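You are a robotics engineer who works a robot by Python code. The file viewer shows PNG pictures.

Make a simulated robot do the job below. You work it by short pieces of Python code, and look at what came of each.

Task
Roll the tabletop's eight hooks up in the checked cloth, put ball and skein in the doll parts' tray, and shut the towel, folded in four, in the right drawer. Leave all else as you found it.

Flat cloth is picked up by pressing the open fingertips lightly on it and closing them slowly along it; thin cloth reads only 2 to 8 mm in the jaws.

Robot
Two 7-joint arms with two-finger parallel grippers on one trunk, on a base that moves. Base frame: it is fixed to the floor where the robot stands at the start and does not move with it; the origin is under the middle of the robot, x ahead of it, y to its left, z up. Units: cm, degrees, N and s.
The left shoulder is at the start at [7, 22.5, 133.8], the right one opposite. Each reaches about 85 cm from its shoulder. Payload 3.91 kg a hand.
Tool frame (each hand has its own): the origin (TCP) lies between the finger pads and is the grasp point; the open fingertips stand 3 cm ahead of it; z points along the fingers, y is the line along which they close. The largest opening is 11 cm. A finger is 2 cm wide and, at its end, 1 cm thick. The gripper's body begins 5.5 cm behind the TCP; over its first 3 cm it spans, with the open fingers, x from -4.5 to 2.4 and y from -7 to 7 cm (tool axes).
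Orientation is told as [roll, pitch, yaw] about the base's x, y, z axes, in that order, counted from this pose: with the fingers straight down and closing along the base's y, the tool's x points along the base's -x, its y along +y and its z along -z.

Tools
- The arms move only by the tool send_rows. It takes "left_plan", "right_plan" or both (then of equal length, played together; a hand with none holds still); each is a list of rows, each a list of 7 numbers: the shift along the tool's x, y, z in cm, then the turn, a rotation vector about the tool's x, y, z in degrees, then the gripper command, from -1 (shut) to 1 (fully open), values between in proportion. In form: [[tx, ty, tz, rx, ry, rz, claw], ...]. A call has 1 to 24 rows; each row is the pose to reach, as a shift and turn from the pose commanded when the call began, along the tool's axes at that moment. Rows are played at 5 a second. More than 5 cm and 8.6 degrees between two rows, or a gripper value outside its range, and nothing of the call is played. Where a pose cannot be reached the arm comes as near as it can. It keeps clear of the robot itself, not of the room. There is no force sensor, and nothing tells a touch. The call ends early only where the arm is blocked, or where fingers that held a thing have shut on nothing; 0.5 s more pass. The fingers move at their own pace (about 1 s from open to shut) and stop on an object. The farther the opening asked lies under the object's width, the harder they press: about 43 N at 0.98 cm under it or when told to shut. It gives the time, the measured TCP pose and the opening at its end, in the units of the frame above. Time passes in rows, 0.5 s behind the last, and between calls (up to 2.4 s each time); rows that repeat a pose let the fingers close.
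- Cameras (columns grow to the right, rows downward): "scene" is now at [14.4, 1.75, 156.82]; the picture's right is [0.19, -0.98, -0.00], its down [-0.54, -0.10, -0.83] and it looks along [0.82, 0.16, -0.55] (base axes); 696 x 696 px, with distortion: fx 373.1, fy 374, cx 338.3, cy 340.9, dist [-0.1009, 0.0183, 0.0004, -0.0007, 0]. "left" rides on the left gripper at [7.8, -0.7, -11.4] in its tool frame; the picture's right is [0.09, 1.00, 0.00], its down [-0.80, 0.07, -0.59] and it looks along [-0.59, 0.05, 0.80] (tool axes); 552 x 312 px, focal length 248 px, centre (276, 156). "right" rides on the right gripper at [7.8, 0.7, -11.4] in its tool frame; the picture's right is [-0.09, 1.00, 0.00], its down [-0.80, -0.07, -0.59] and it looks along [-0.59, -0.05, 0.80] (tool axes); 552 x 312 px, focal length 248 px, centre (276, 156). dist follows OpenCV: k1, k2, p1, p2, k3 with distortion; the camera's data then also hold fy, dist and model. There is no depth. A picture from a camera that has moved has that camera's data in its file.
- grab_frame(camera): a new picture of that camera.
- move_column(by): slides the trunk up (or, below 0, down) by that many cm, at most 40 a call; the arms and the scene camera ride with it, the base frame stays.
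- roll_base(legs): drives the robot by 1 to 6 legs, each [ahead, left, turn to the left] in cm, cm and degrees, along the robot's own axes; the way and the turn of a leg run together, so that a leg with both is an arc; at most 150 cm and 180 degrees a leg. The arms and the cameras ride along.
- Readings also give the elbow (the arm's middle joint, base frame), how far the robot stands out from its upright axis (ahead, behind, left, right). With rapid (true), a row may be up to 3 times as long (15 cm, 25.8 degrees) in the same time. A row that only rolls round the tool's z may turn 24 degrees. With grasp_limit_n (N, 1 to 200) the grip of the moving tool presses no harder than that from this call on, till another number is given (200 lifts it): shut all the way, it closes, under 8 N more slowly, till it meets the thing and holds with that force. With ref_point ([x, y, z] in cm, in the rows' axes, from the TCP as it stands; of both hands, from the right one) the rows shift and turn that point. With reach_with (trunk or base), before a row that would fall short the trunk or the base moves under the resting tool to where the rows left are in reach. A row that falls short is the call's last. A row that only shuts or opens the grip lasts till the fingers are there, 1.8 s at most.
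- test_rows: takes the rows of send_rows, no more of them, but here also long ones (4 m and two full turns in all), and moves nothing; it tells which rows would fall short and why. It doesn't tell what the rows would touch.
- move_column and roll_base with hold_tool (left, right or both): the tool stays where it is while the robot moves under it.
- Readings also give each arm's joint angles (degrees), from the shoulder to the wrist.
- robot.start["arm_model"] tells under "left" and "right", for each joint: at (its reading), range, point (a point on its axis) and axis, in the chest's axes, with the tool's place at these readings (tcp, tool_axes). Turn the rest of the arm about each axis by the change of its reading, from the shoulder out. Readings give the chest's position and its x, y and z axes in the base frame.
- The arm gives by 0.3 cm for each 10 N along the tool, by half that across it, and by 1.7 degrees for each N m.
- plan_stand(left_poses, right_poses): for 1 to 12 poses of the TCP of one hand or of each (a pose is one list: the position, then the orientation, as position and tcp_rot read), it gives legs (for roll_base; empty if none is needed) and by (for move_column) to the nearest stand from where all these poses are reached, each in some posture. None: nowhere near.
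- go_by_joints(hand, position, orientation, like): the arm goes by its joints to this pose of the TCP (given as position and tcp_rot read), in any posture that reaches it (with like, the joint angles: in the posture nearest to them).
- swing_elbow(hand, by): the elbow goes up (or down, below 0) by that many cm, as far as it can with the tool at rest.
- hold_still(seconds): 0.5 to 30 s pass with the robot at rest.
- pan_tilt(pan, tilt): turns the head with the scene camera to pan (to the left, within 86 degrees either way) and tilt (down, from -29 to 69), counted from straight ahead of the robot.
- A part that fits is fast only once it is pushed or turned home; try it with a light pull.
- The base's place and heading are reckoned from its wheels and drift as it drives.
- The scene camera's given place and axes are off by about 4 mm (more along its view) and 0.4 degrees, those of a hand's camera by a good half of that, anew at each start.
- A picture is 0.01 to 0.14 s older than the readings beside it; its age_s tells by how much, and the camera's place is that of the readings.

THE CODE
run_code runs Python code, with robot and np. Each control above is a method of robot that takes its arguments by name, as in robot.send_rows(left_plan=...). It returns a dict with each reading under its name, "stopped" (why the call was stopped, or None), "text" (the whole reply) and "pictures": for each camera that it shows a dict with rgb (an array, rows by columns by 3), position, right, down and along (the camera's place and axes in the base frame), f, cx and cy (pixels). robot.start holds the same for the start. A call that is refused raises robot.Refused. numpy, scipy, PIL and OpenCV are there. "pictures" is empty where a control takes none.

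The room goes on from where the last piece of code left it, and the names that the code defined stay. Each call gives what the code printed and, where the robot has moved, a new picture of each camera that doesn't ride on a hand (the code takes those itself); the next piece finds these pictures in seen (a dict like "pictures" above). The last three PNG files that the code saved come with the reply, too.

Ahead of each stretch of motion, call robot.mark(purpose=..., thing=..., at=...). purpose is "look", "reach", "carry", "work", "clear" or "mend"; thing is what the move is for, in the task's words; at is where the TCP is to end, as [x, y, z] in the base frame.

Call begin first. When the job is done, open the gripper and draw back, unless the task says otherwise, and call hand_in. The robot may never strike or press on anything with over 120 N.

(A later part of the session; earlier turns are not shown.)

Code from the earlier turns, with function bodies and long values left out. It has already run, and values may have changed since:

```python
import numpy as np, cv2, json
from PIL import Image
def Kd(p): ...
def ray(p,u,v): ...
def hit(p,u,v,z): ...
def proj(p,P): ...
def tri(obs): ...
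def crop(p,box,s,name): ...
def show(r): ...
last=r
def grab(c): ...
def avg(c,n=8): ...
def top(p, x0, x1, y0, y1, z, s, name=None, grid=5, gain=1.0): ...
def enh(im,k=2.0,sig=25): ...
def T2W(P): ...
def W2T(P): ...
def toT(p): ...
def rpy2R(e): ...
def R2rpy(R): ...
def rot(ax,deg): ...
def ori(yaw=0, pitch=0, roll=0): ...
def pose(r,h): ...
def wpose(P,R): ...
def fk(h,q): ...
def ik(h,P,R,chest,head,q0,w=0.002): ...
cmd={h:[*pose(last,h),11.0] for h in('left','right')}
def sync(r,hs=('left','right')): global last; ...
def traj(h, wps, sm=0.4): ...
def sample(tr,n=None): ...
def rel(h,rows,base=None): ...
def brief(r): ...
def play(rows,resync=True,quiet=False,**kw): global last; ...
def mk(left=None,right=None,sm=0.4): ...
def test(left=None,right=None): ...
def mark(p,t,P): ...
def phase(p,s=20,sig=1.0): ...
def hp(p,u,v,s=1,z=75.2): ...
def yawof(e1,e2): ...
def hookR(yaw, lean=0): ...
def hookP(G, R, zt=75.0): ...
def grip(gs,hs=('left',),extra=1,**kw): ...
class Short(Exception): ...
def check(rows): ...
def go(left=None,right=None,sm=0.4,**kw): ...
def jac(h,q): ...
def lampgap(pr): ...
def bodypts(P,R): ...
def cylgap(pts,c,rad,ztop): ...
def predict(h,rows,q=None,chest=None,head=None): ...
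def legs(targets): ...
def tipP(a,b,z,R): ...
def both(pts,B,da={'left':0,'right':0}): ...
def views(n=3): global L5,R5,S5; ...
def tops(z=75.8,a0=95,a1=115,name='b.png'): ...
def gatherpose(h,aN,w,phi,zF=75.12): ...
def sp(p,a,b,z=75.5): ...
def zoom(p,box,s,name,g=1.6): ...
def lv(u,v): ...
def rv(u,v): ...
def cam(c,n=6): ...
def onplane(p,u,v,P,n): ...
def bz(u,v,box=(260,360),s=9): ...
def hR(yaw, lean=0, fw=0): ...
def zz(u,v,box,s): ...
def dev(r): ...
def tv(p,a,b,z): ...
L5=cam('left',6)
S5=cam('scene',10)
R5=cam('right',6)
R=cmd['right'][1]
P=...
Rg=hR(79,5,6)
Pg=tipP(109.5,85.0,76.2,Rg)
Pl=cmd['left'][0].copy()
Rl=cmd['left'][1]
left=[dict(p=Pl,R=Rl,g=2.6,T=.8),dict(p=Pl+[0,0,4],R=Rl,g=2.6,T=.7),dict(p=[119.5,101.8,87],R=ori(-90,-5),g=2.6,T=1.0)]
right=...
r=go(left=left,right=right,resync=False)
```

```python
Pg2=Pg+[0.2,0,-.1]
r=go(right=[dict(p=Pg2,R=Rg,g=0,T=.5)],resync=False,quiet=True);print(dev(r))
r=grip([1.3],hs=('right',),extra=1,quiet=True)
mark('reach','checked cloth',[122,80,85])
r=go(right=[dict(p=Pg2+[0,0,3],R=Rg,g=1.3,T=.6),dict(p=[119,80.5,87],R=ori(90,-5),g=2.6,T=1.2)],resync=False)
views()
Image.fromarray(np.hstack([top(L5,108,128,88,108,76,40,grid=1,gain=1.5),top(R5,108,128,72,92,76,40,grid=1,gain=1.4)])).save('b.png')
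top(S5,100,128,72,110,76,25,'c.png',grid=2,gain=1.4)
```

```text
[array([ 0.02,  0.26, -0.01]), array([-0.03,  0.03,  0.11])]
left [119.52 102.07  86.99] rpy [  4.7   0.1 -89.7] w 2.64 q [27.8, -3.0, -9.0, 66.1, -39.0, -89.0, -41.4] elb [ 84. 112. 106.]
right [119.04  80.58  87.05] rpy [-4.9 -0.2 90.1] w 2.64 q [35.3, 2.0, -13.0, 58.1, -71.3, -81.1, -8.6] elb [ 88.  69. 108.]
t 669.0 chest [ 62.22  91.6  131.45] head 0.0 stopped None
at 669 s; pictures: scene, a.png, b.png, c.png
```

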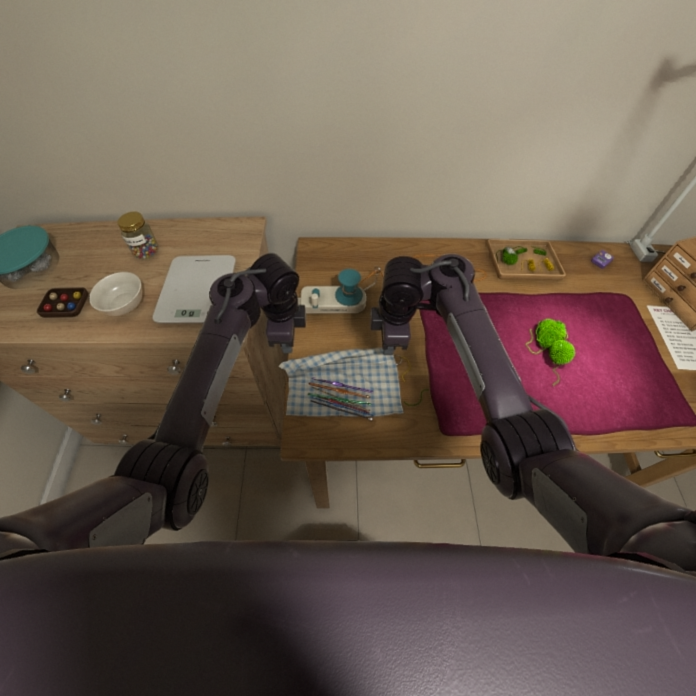

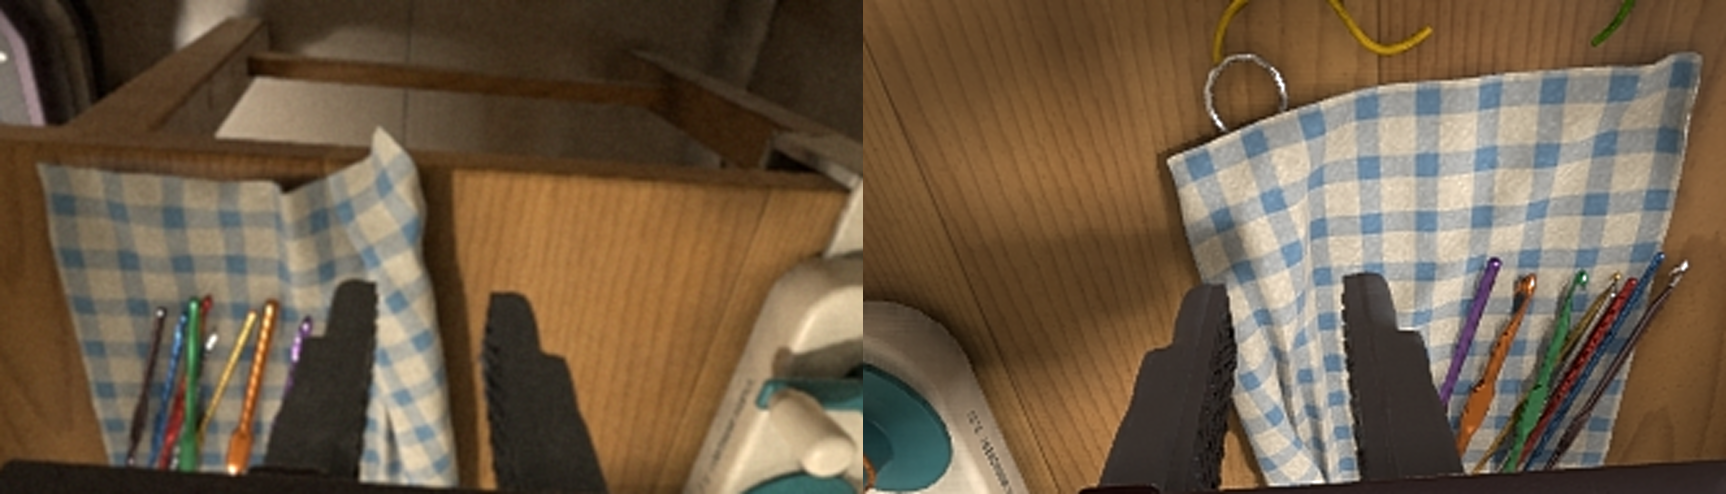

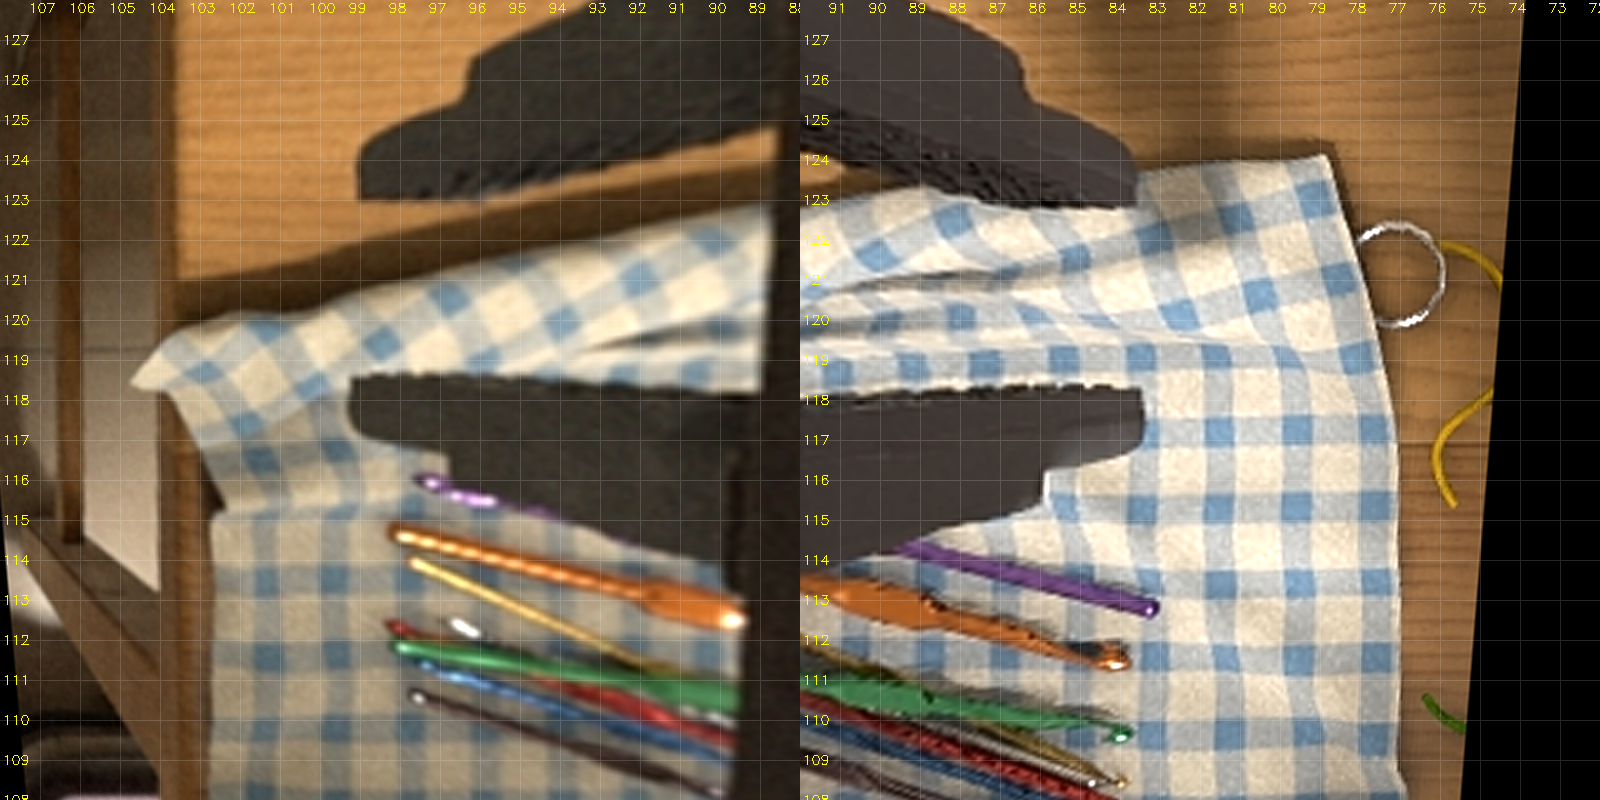

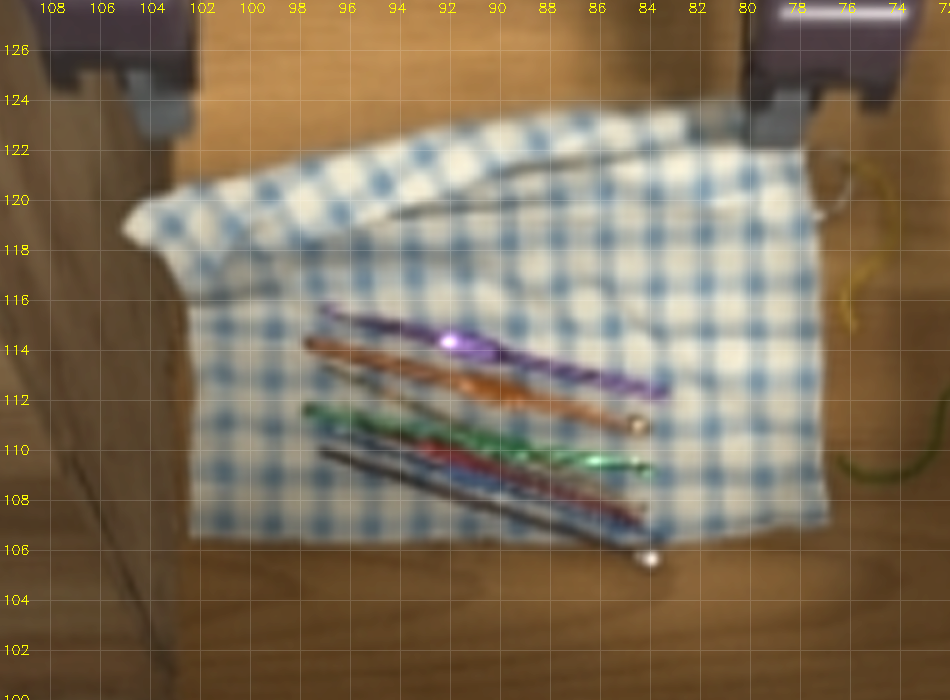

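```python
RLp=ori(-90,-4);RRp=ori(90,5)
PLp=tipP(118.6,103.4,75.9,RLp);PRp=tipP(122.3,85.0,75.6,RRp)
mark('mend','checked cloth',PRp)
left=[dict(p=PLp+[0,0,3],R=RLp,g=4,T=1.0),dict(p=PLp,R=RLp,g=4,T=.8)]
right=[dict(p=PRp+[0,0,3],R=RRp,g=3.4,T=1.0),dict(p=PRp,R=RRp,g=3.4,T=.8)]
r=go(left=left,right=right,resync=False);print(dev(r))
views()
```

```text
Traceback (most recent call last):
  File "code144", line 6, in <module>
    r=go(left=left,right=right,resync=False);print(dev(r))
  File "code32", line 8, in go
    rows=mk(left,right,sm);check(rows);return play(rows,**kw)
                           ~~~~~^^^^^^
  File "code32", line 6, in check
    if 'every row' not in r['text']: raise Short(r['text'])
                                     ^^^^^^^^^^^^^^^^^^^^^^
Short: right hand would fall short: row 9, 10, 11 (row 9: the arm is stretched; short by 0.5 cm and 0.0 degrees; the last pose is in reach with the trunk moved by -15.0 cm; with reach_with the robot looks for a place from which the rows are in reach)
at 669 s; pictures: scene
```

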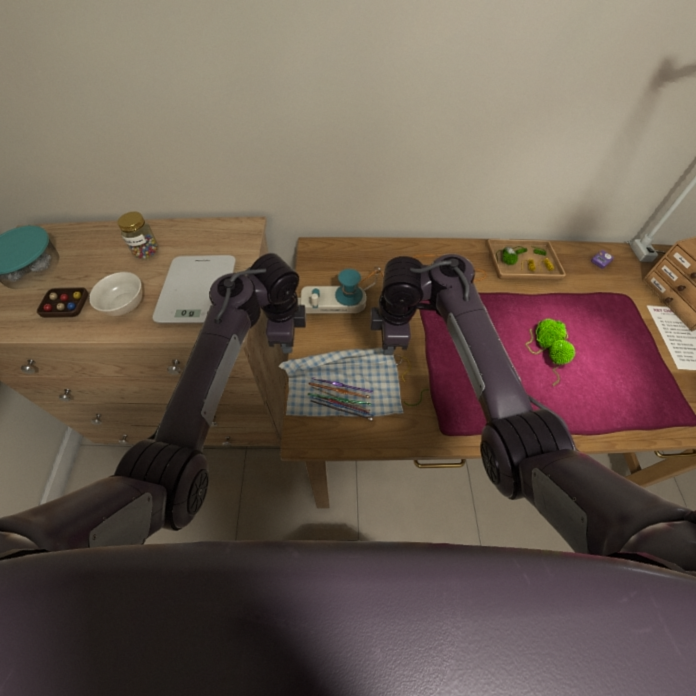

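```python
mark('mend','checked cloth',PRp)
r=robot.roll_base(legs=legs([(66.2,91.6,0)]));sync(r);brief(r)
left=[dict(p=PLp+[0,0,3],R=RLp,g=4,T=1.0),dict(p=PLp,R=RLp,g=4,T=.8)]
right=[dict(p=PRp+[0,0,3],R=RRp,g=3.4,T=1.0),dict(p=PRp,R=RRp,g=3.4,T=.8)]
r=go(left=left,right=right,resync=False);print(dev(r))
views()
```

```text
left [124.16 102.58  86.99] rpy [  4.7   0.1 -89.7] w 2.64 q [27.8, -3.0, -9.0, 66.2, -39.0, -89.0, -41.4] elb [ 89. 113. 106.]
right [123.65  81.08  87.04] rpy [-5.  -0.2 90. ] w 2.64 q [35.2, 2.0, -13.0, 58.3, -71.3, -81.2, -8.5] elb [ 92.  69. 108.]
t 670.6 chest [ 66.89  92.11 131.45] head -0.2 stopped None
left [118.36 103.45  78.97] rpy [  4.2   0.2 -90. ] w 4.03 q [18.3, 3.2, -16.4, 68.4, -36.8, -78.8, -38.5] elb [ 84. 116. 104.]
right [122.55  84.95  78.62] rpy [ 5.  0. 90.] w 3.25 q [44.4, -3.2, -24.0, 28.9, -49.7, -68.9, -23.8] elb [ 95.  72. 111.]
t 673.7 chest [ 66.78  92.14 131.45] head -0.2 stopped None
[array([-0.03,  0.05,  0.08]), array([-0.02, -0.05,  0.03])]
at 674 s; pictures: scene, a.png, c.png
```

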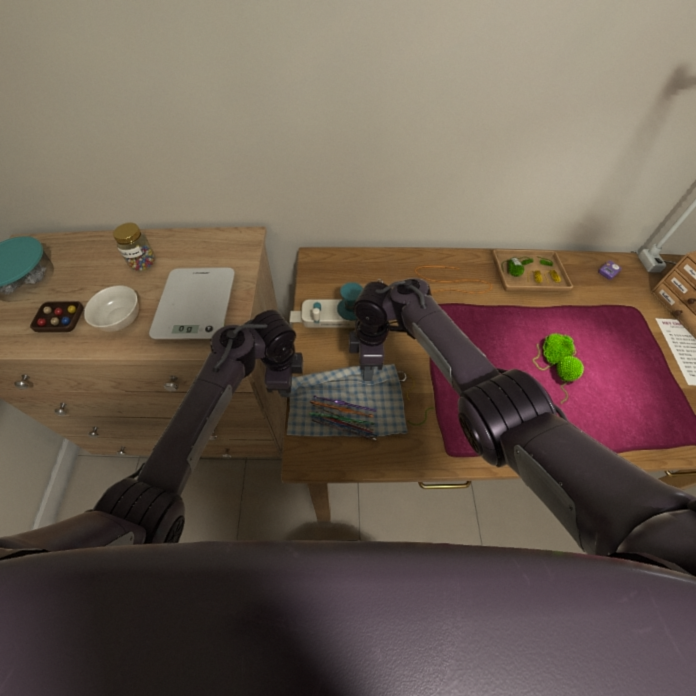

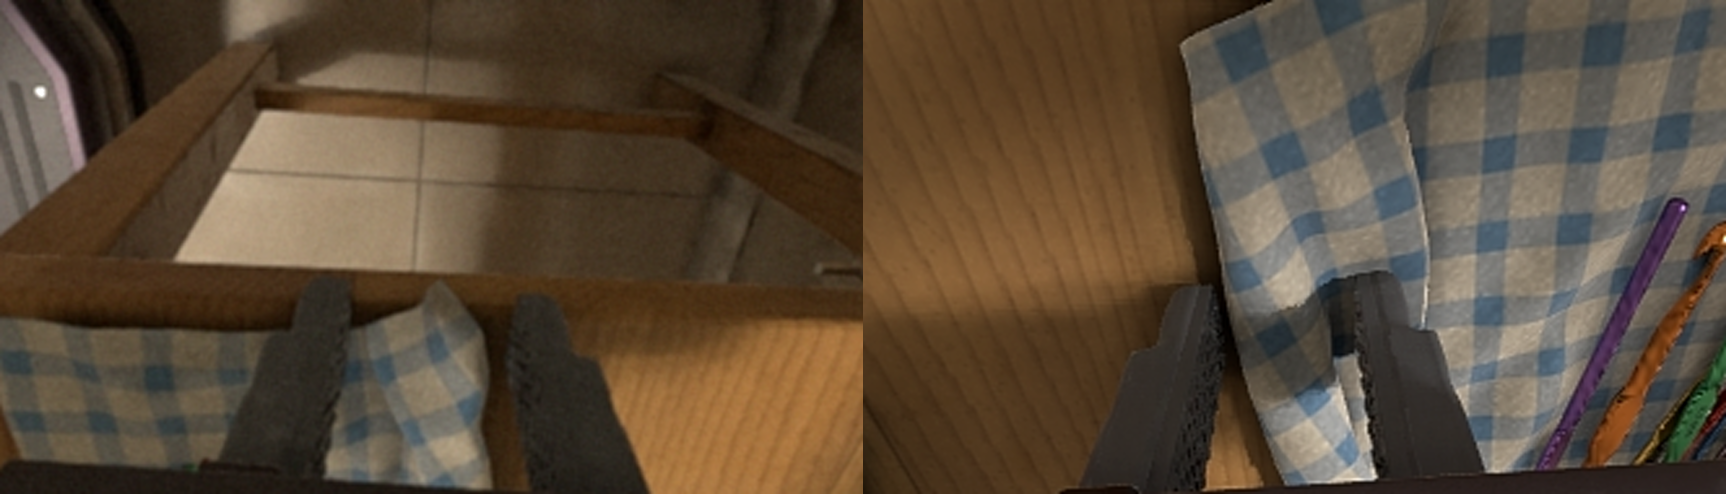

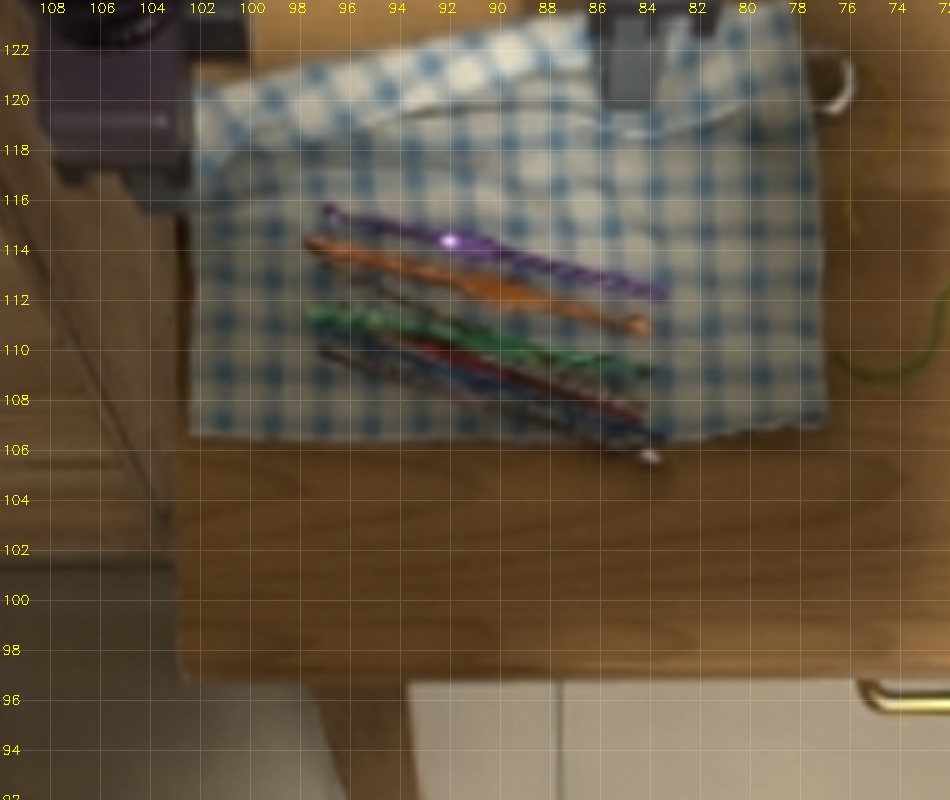

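```python
r=grip([2.6,2,1.4,.8,0],hs=('left','right'),extra=2,quiet=True,grasp_limit_n=40);print(r['left_width'],r['right_width'],dev(r))
left=[dict(p=tipP(118.6,102.8,81.5,RLp),R=RLp,g=0,T=1.4)]
right=[dict(p=tipP(120.3,85,81,ori(90,-2)),R=ori(90,-2),g=0,T=1.4)]
r=go(left=left,right=right,resync=False);print(dev(r))
views();zoom(S5,(270,330,430,450),7,'b.png',1.5)
```

```text
0.31 0.22 [array([-0.07,  0.03,  0.06]), array([-0.07, -0.01,  0.07])]
left [118.35 102.82  84.51] rpy [  3.7   0.1 -90. ] w 0.31 q [16.9, -2.1, -9.1, 77.0, -41.8, -90.2, -38.9] elb [ 84. 113. 103.]
right [120.1   84.91  84.08] rpy [-1.8  0.  90.1] w 0.22 q [31.7, -0.5, -17.2, 58.2, -68.3, -81.4, -6.6] elb [ 91.  71. 107.]
t 689.3 chest [ 66.76  92.13 131.45] head -0.2 stopped None
[array([-0.04,  0.02,  0.02]), array([-0.09, -0.09,  0.08])]
at 690 s; pictures: scene, a.png, c.png, b.png
```

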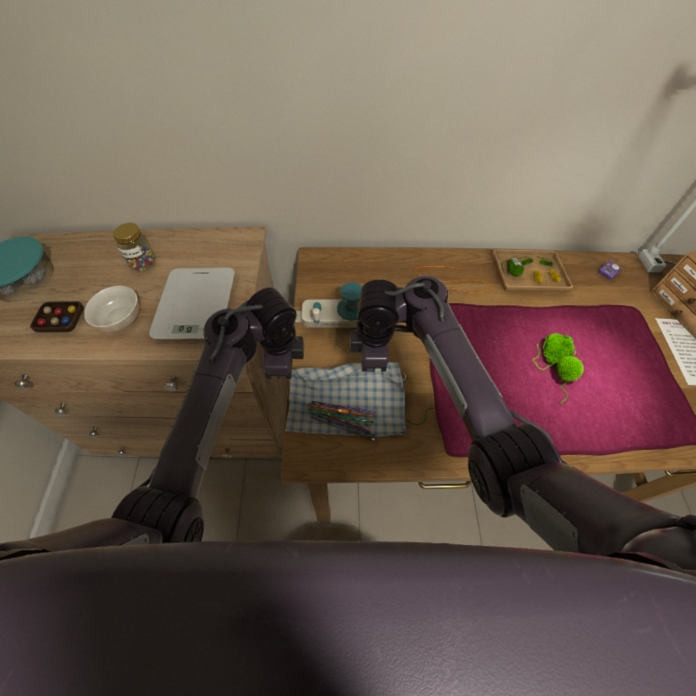

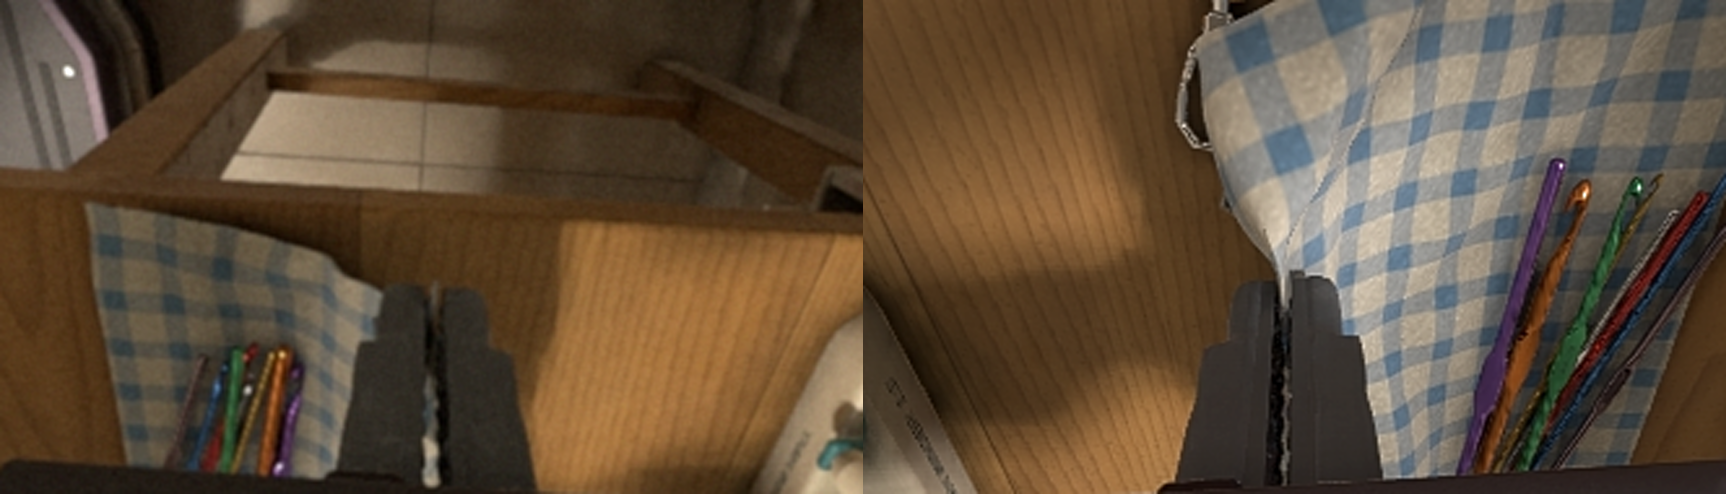

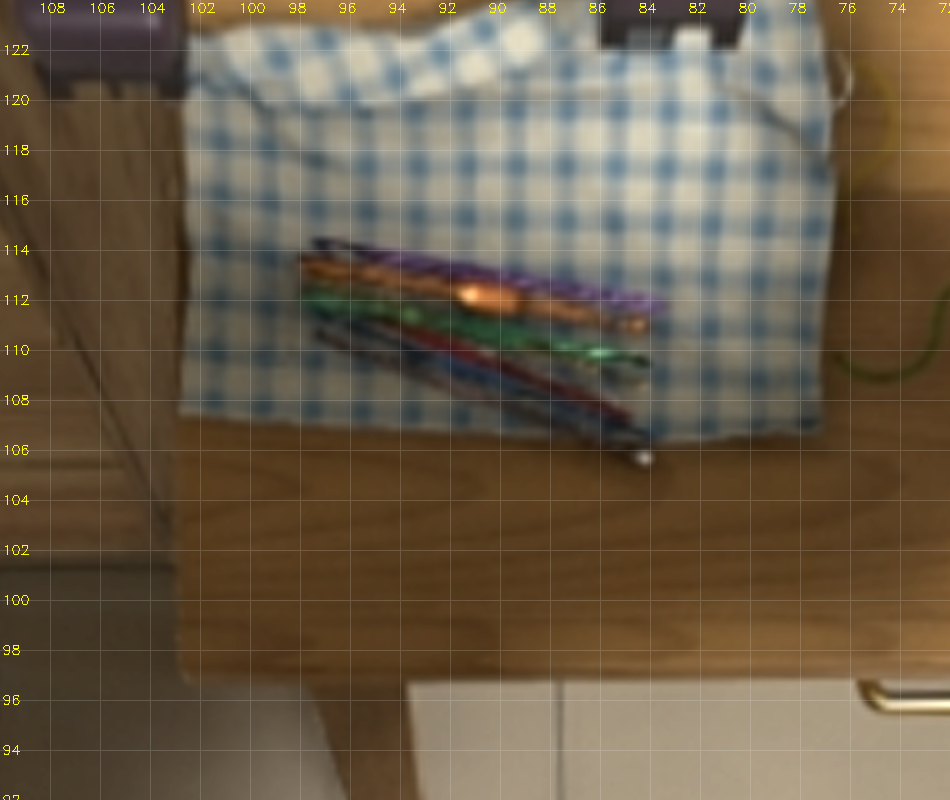

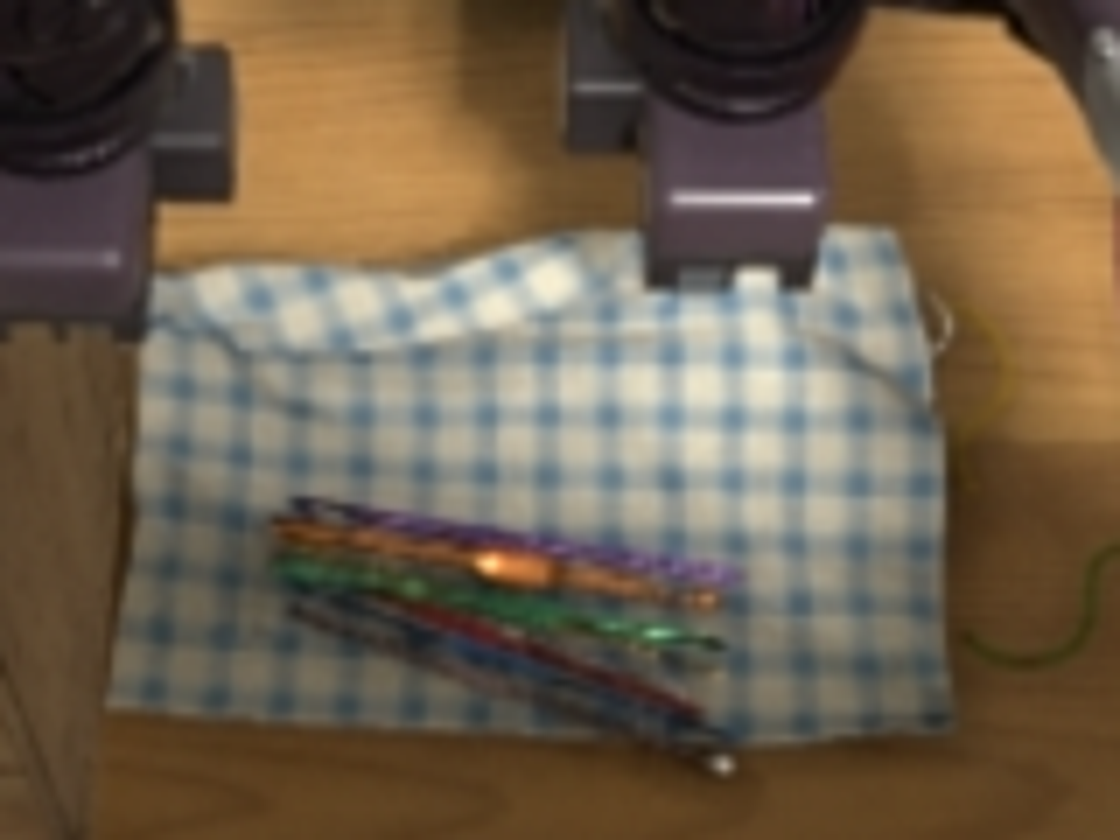

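```python
RL2=ori(-112,0,-32);RR2=ori(108,0,32)
mark('look','checked cloth',tipP(119.3,85,82,RR2))
left=[dict(p=tipP(118.2,102.6,81.5,RL2),R=RL2,g=0,T=1.4)]
right=[dict(p=tipP(119.3,85,82,RR2),R=RR2,g=0,T=1.4)]
r=go(left=left,right=right,resync=False);print(dev(r))
views();zoom(S5,(270,330,430,450),7,'b.png',1.5)
```

```text
left [118.22 104.21  84.03] rpy [  13.1  -29.7 -115.5] w 0.31 q [42.9, 31.4, -54.4, 64.7, -67.8, -5.8, -9.4] elb [ 92. 129. 113.]
right [119.21  83.38  84.66] rpy [-10.9 -30.3 111.1] w 0.22 q [29.6, 6.0, -2.8, 55.3, -83.7, -51.0, -26.9] elb [ 90.  67. 106.]
t 694.0 chest [ 66.8   92.16 131.45] head -0.2 stopped None
[array([ 0.02,  0.02, -0.01]), array([-0.09, -0.03,  0.12])]
at 694 s; pictures: scene, a.png, c.png, b.png
```

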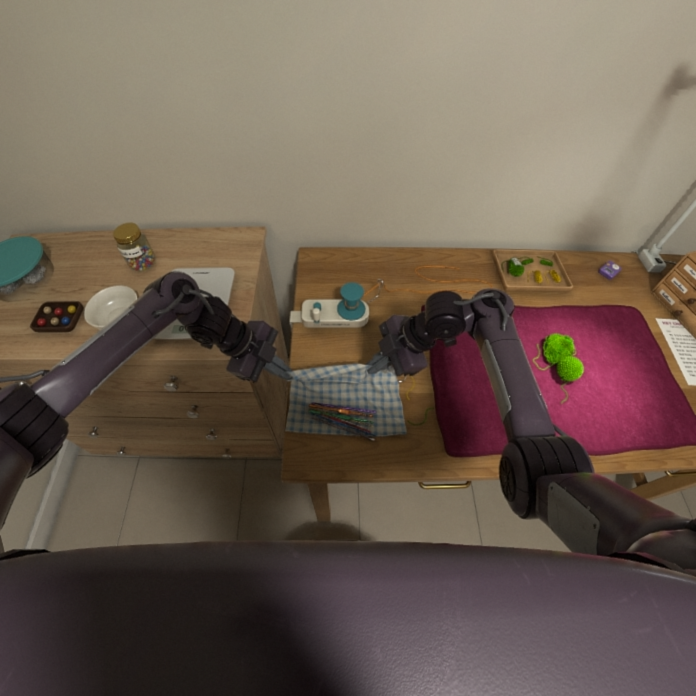

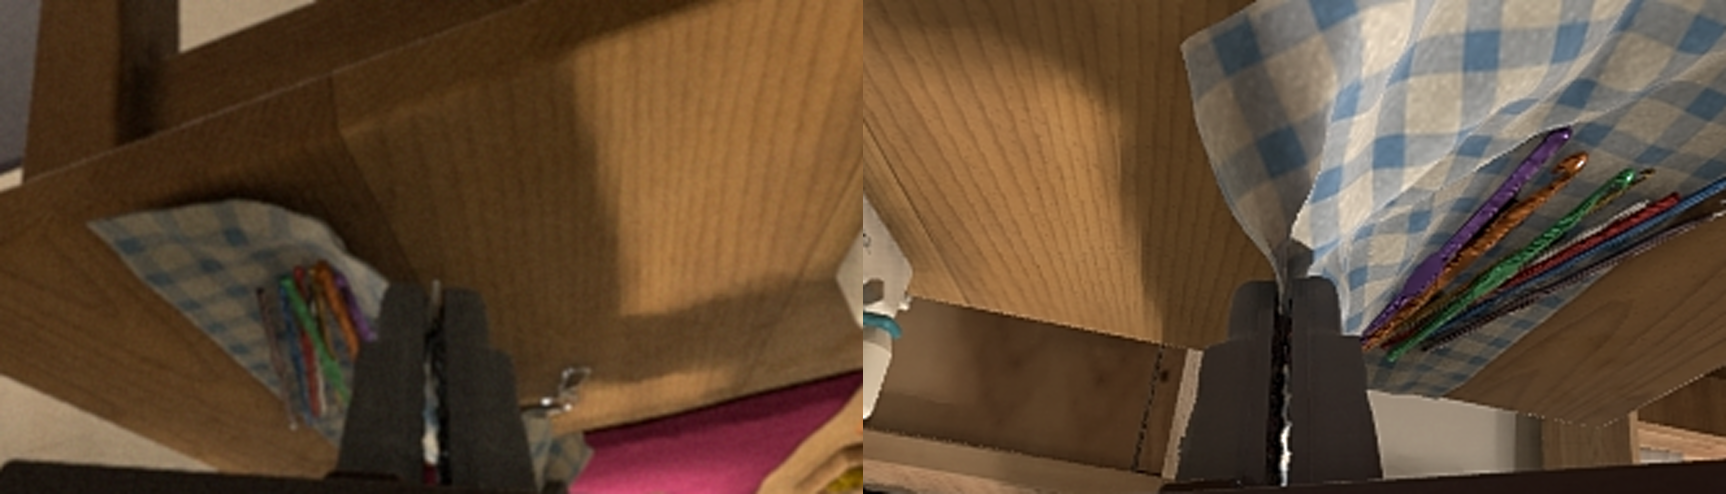

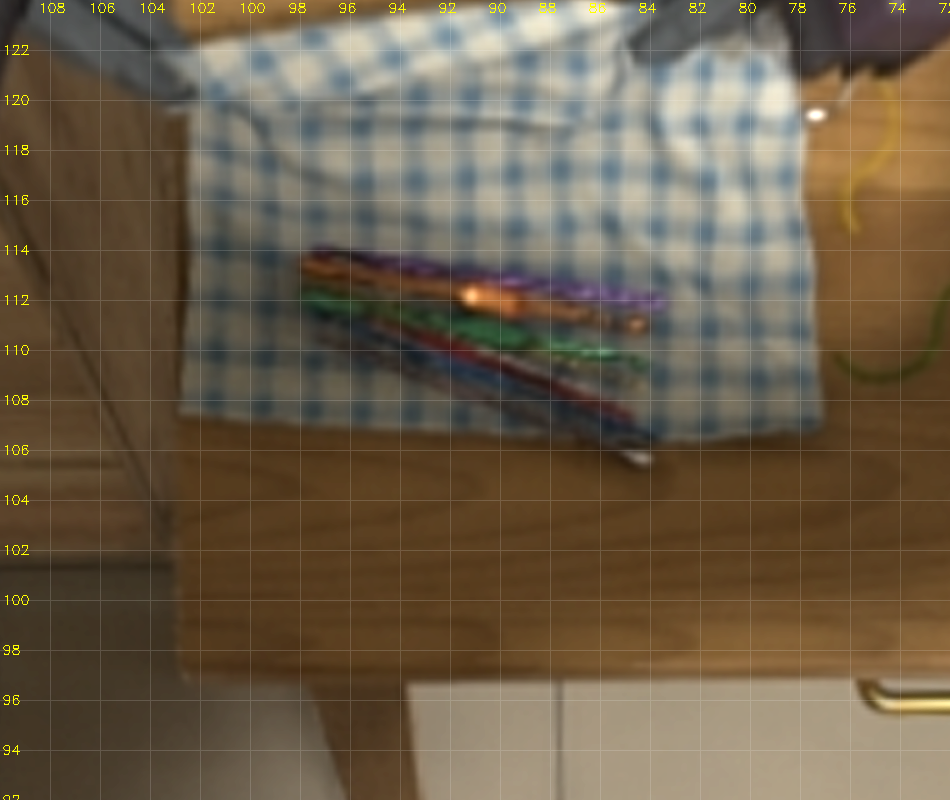

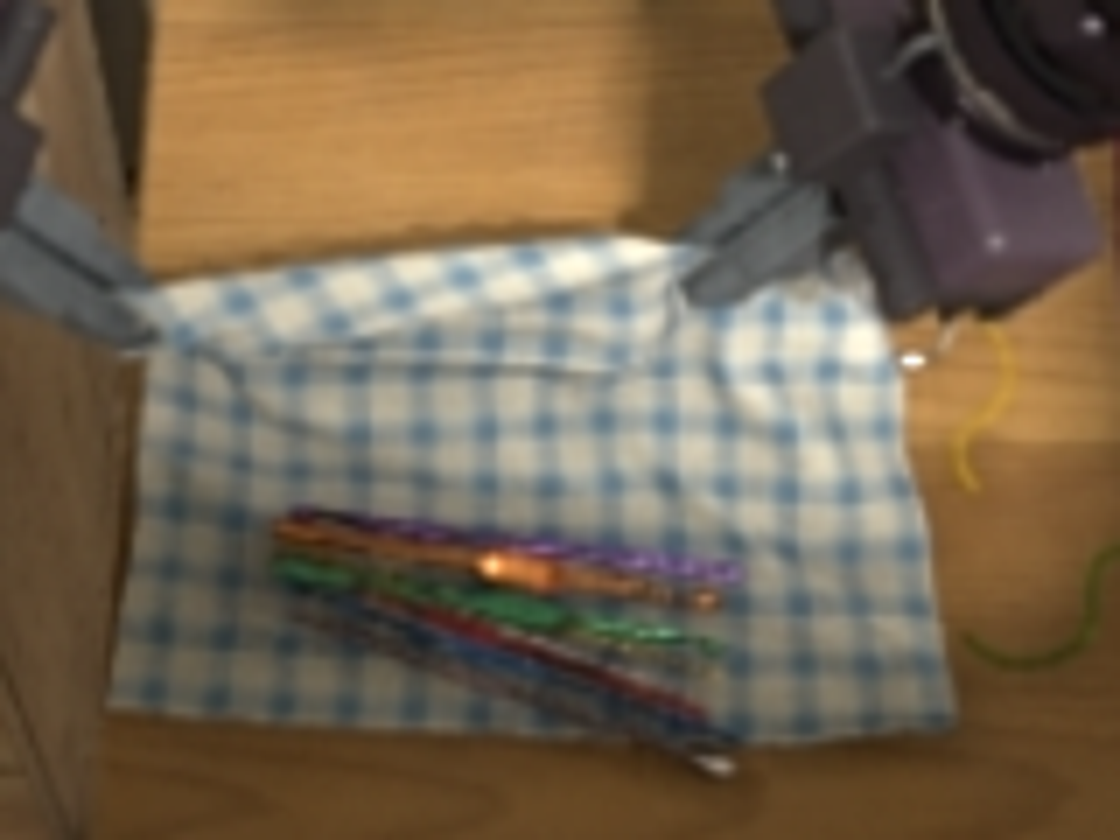

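```python
L6=cam('left',8);R6=cam('right',8)
im=[cv2.resize(np.clip(p['rgb'][0:230]*g,0,255).astype(np.uint8),None,fx=3,fy=3,interpolation=cv2.INTER_CUBIC) for p,g in((L6,1.9),(R6,1.4))]
Image.fromarray(np.vstack(im)).save('a.png')
S0=toT(robot.start['pictures']['scene'])
print(S0['position'])
top(S0,95,170,-30,110,75,9,'b.png',grid=5,gain=1.3)
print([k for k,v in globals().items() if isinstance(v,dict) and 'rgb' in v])
```

```text
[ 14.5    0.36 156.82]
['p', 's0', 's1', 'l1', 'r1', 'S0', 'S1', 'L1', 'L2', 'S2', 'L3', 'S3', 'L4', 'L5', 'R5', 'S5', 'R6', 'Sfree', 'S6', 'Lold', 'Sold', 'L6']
at 694 s; pictures: a.png, b.png
```

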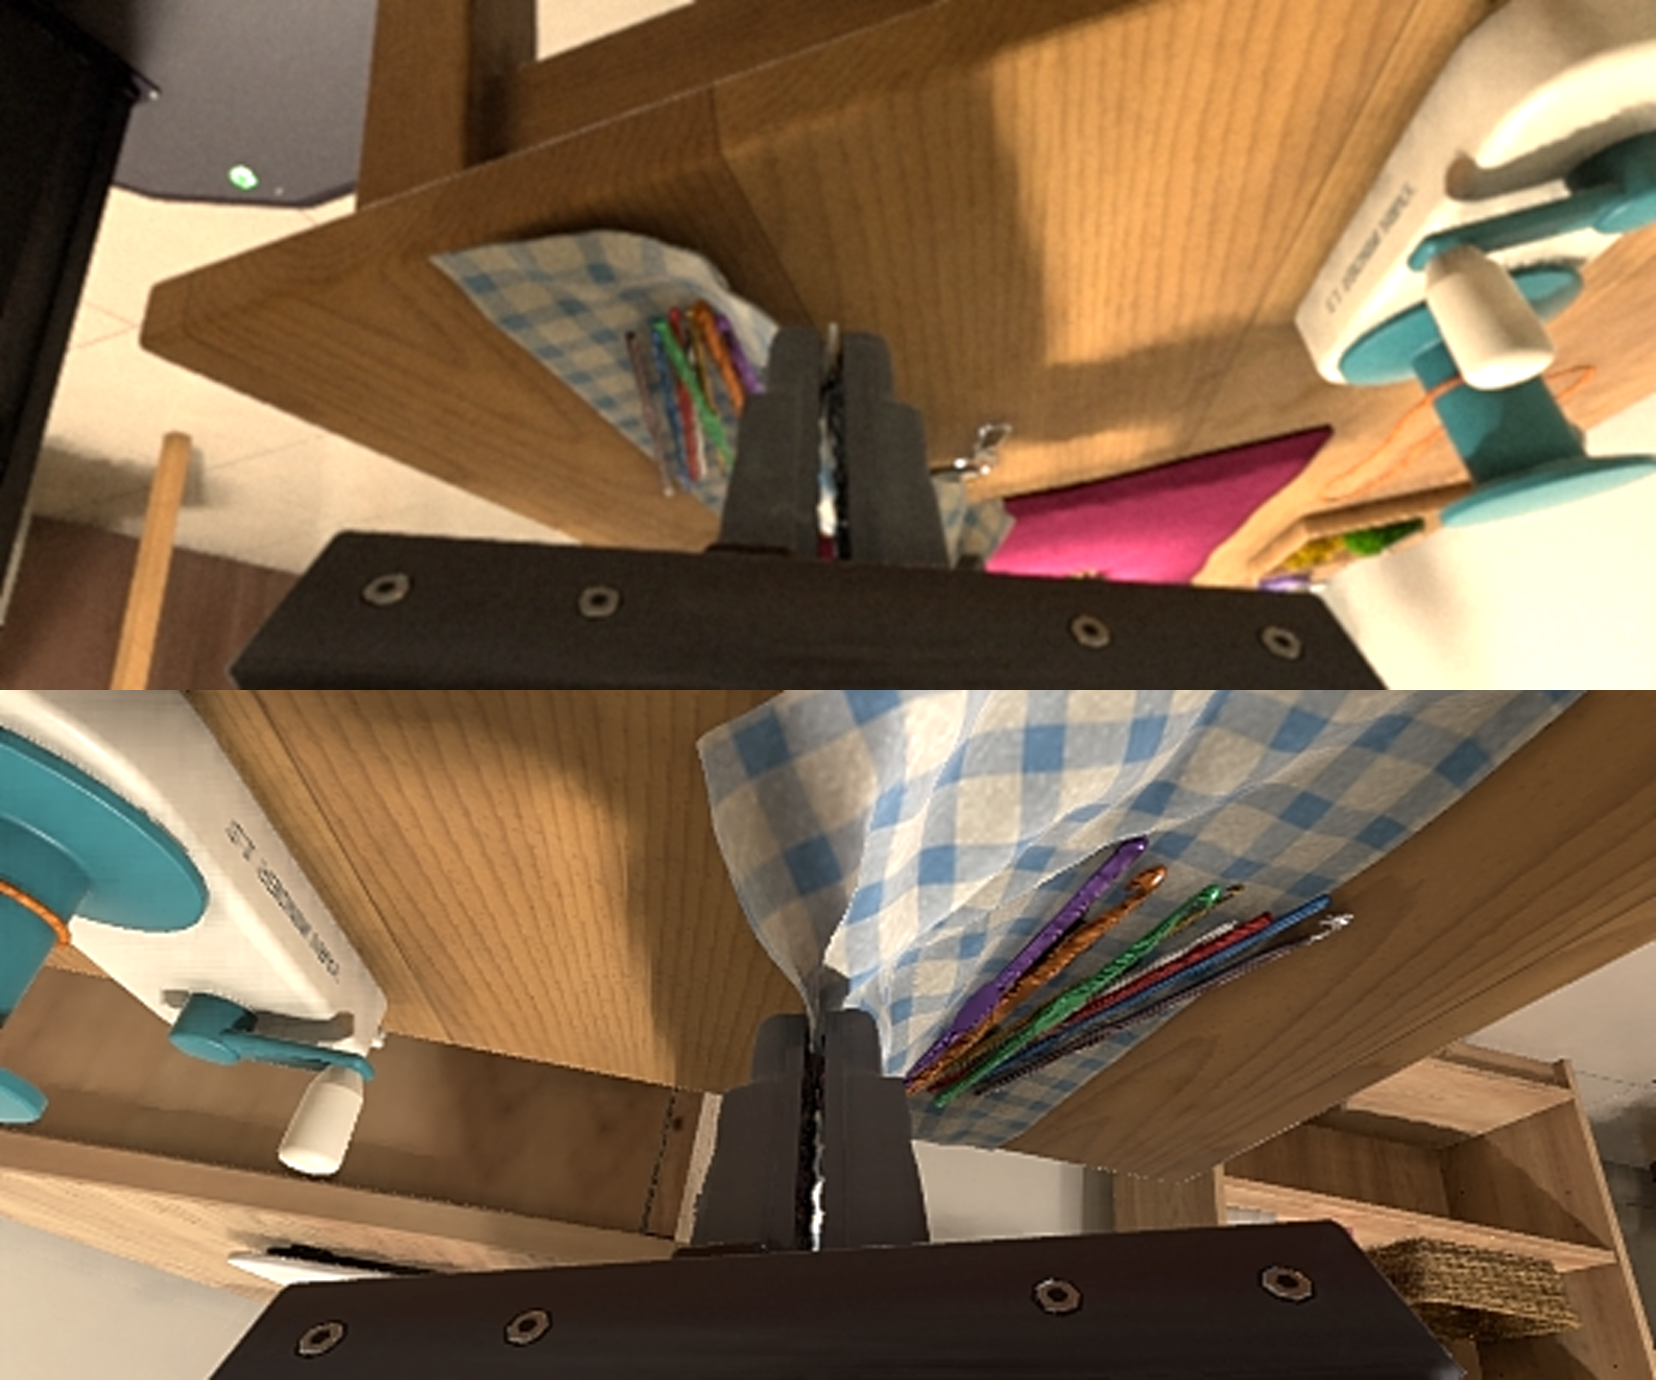

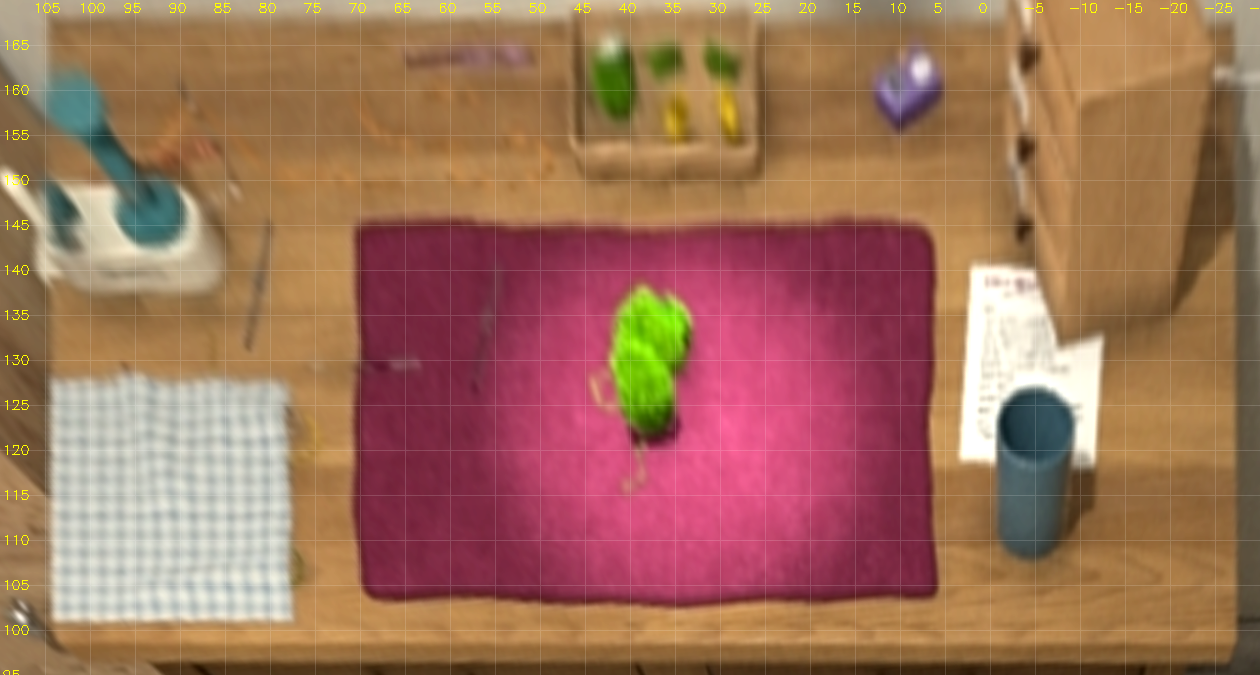

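```python
print(tri([(R6,232.3,17.3),(L6,337.3,172.3)]), hit(L6,331,144,75.3),hit(L6,320,155,75.3))
RL3=ori(-90,6,-8);RR3=ori(90,6,8)
PL3=tipP(119.6,102.4,77.0,RL3);PR3=tipP(123.0,84.8,77.6,RR3)
mark('mend','checked cloth',PR3)
left=[dict(p=PL3,R=RL3,g=0,T=1.5),dict(p=PL3,R=RL3,g=3,T=.8),dict(p=[119.5,101.8,86],R=ori(-90,0),g=2.6,T=1.2)]
right=[dict(p=PR3,R=RR3,g=0,T=1.5),dict(p=PR3,R=RR3,g=3,T=.8),dict(p=[123.5,80.5,86],R=ori(90,-5),g=2.6,T=1.2)]
r=go(left=left,right=right,resync=False)
views()
def tops2(a0=108,a1=130,z=76):
    Image.fromarray(np.hstack([top(L5,a0,a1,88,108,z,40,grid=1,gain=1.5),top(R5,a0,a1,72,92,z,40,grid=1,gain=1.4)])).save('b.png')
    top(S5,96,134,72,110,76,25,'c.png',grid=2,gain=1.4)
tops2()
```

```text
(array([122.38,  80.31,  79.42]), [0.12889449303809886, 0.12889449303808384]) [122.35  81.59  75.3 ] [120.39  78.09  75.3 ]
left [119.51 101.85  86.01] rpy [ -0.1   0.2 -90. ] w 2.7 q [56.6, 16.3, -67.1, 58.9, -81.9, -33.4, 33.6] elb [ 98. 121. 116.]
right [123.42  80.47  86.07] rpy [-4.8 -0.1 90.1] w 2.64 q [35.7, 4.3, -16.5, 57.3, -71.2, -77.4, -7.0] elb [ 92.  68. 108.]
t 698.5 chest [ 66.85  92.13 131.49] head -0.2 stopped None
at 699 s; pictures: scene, a.png, b.png, c.png
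```

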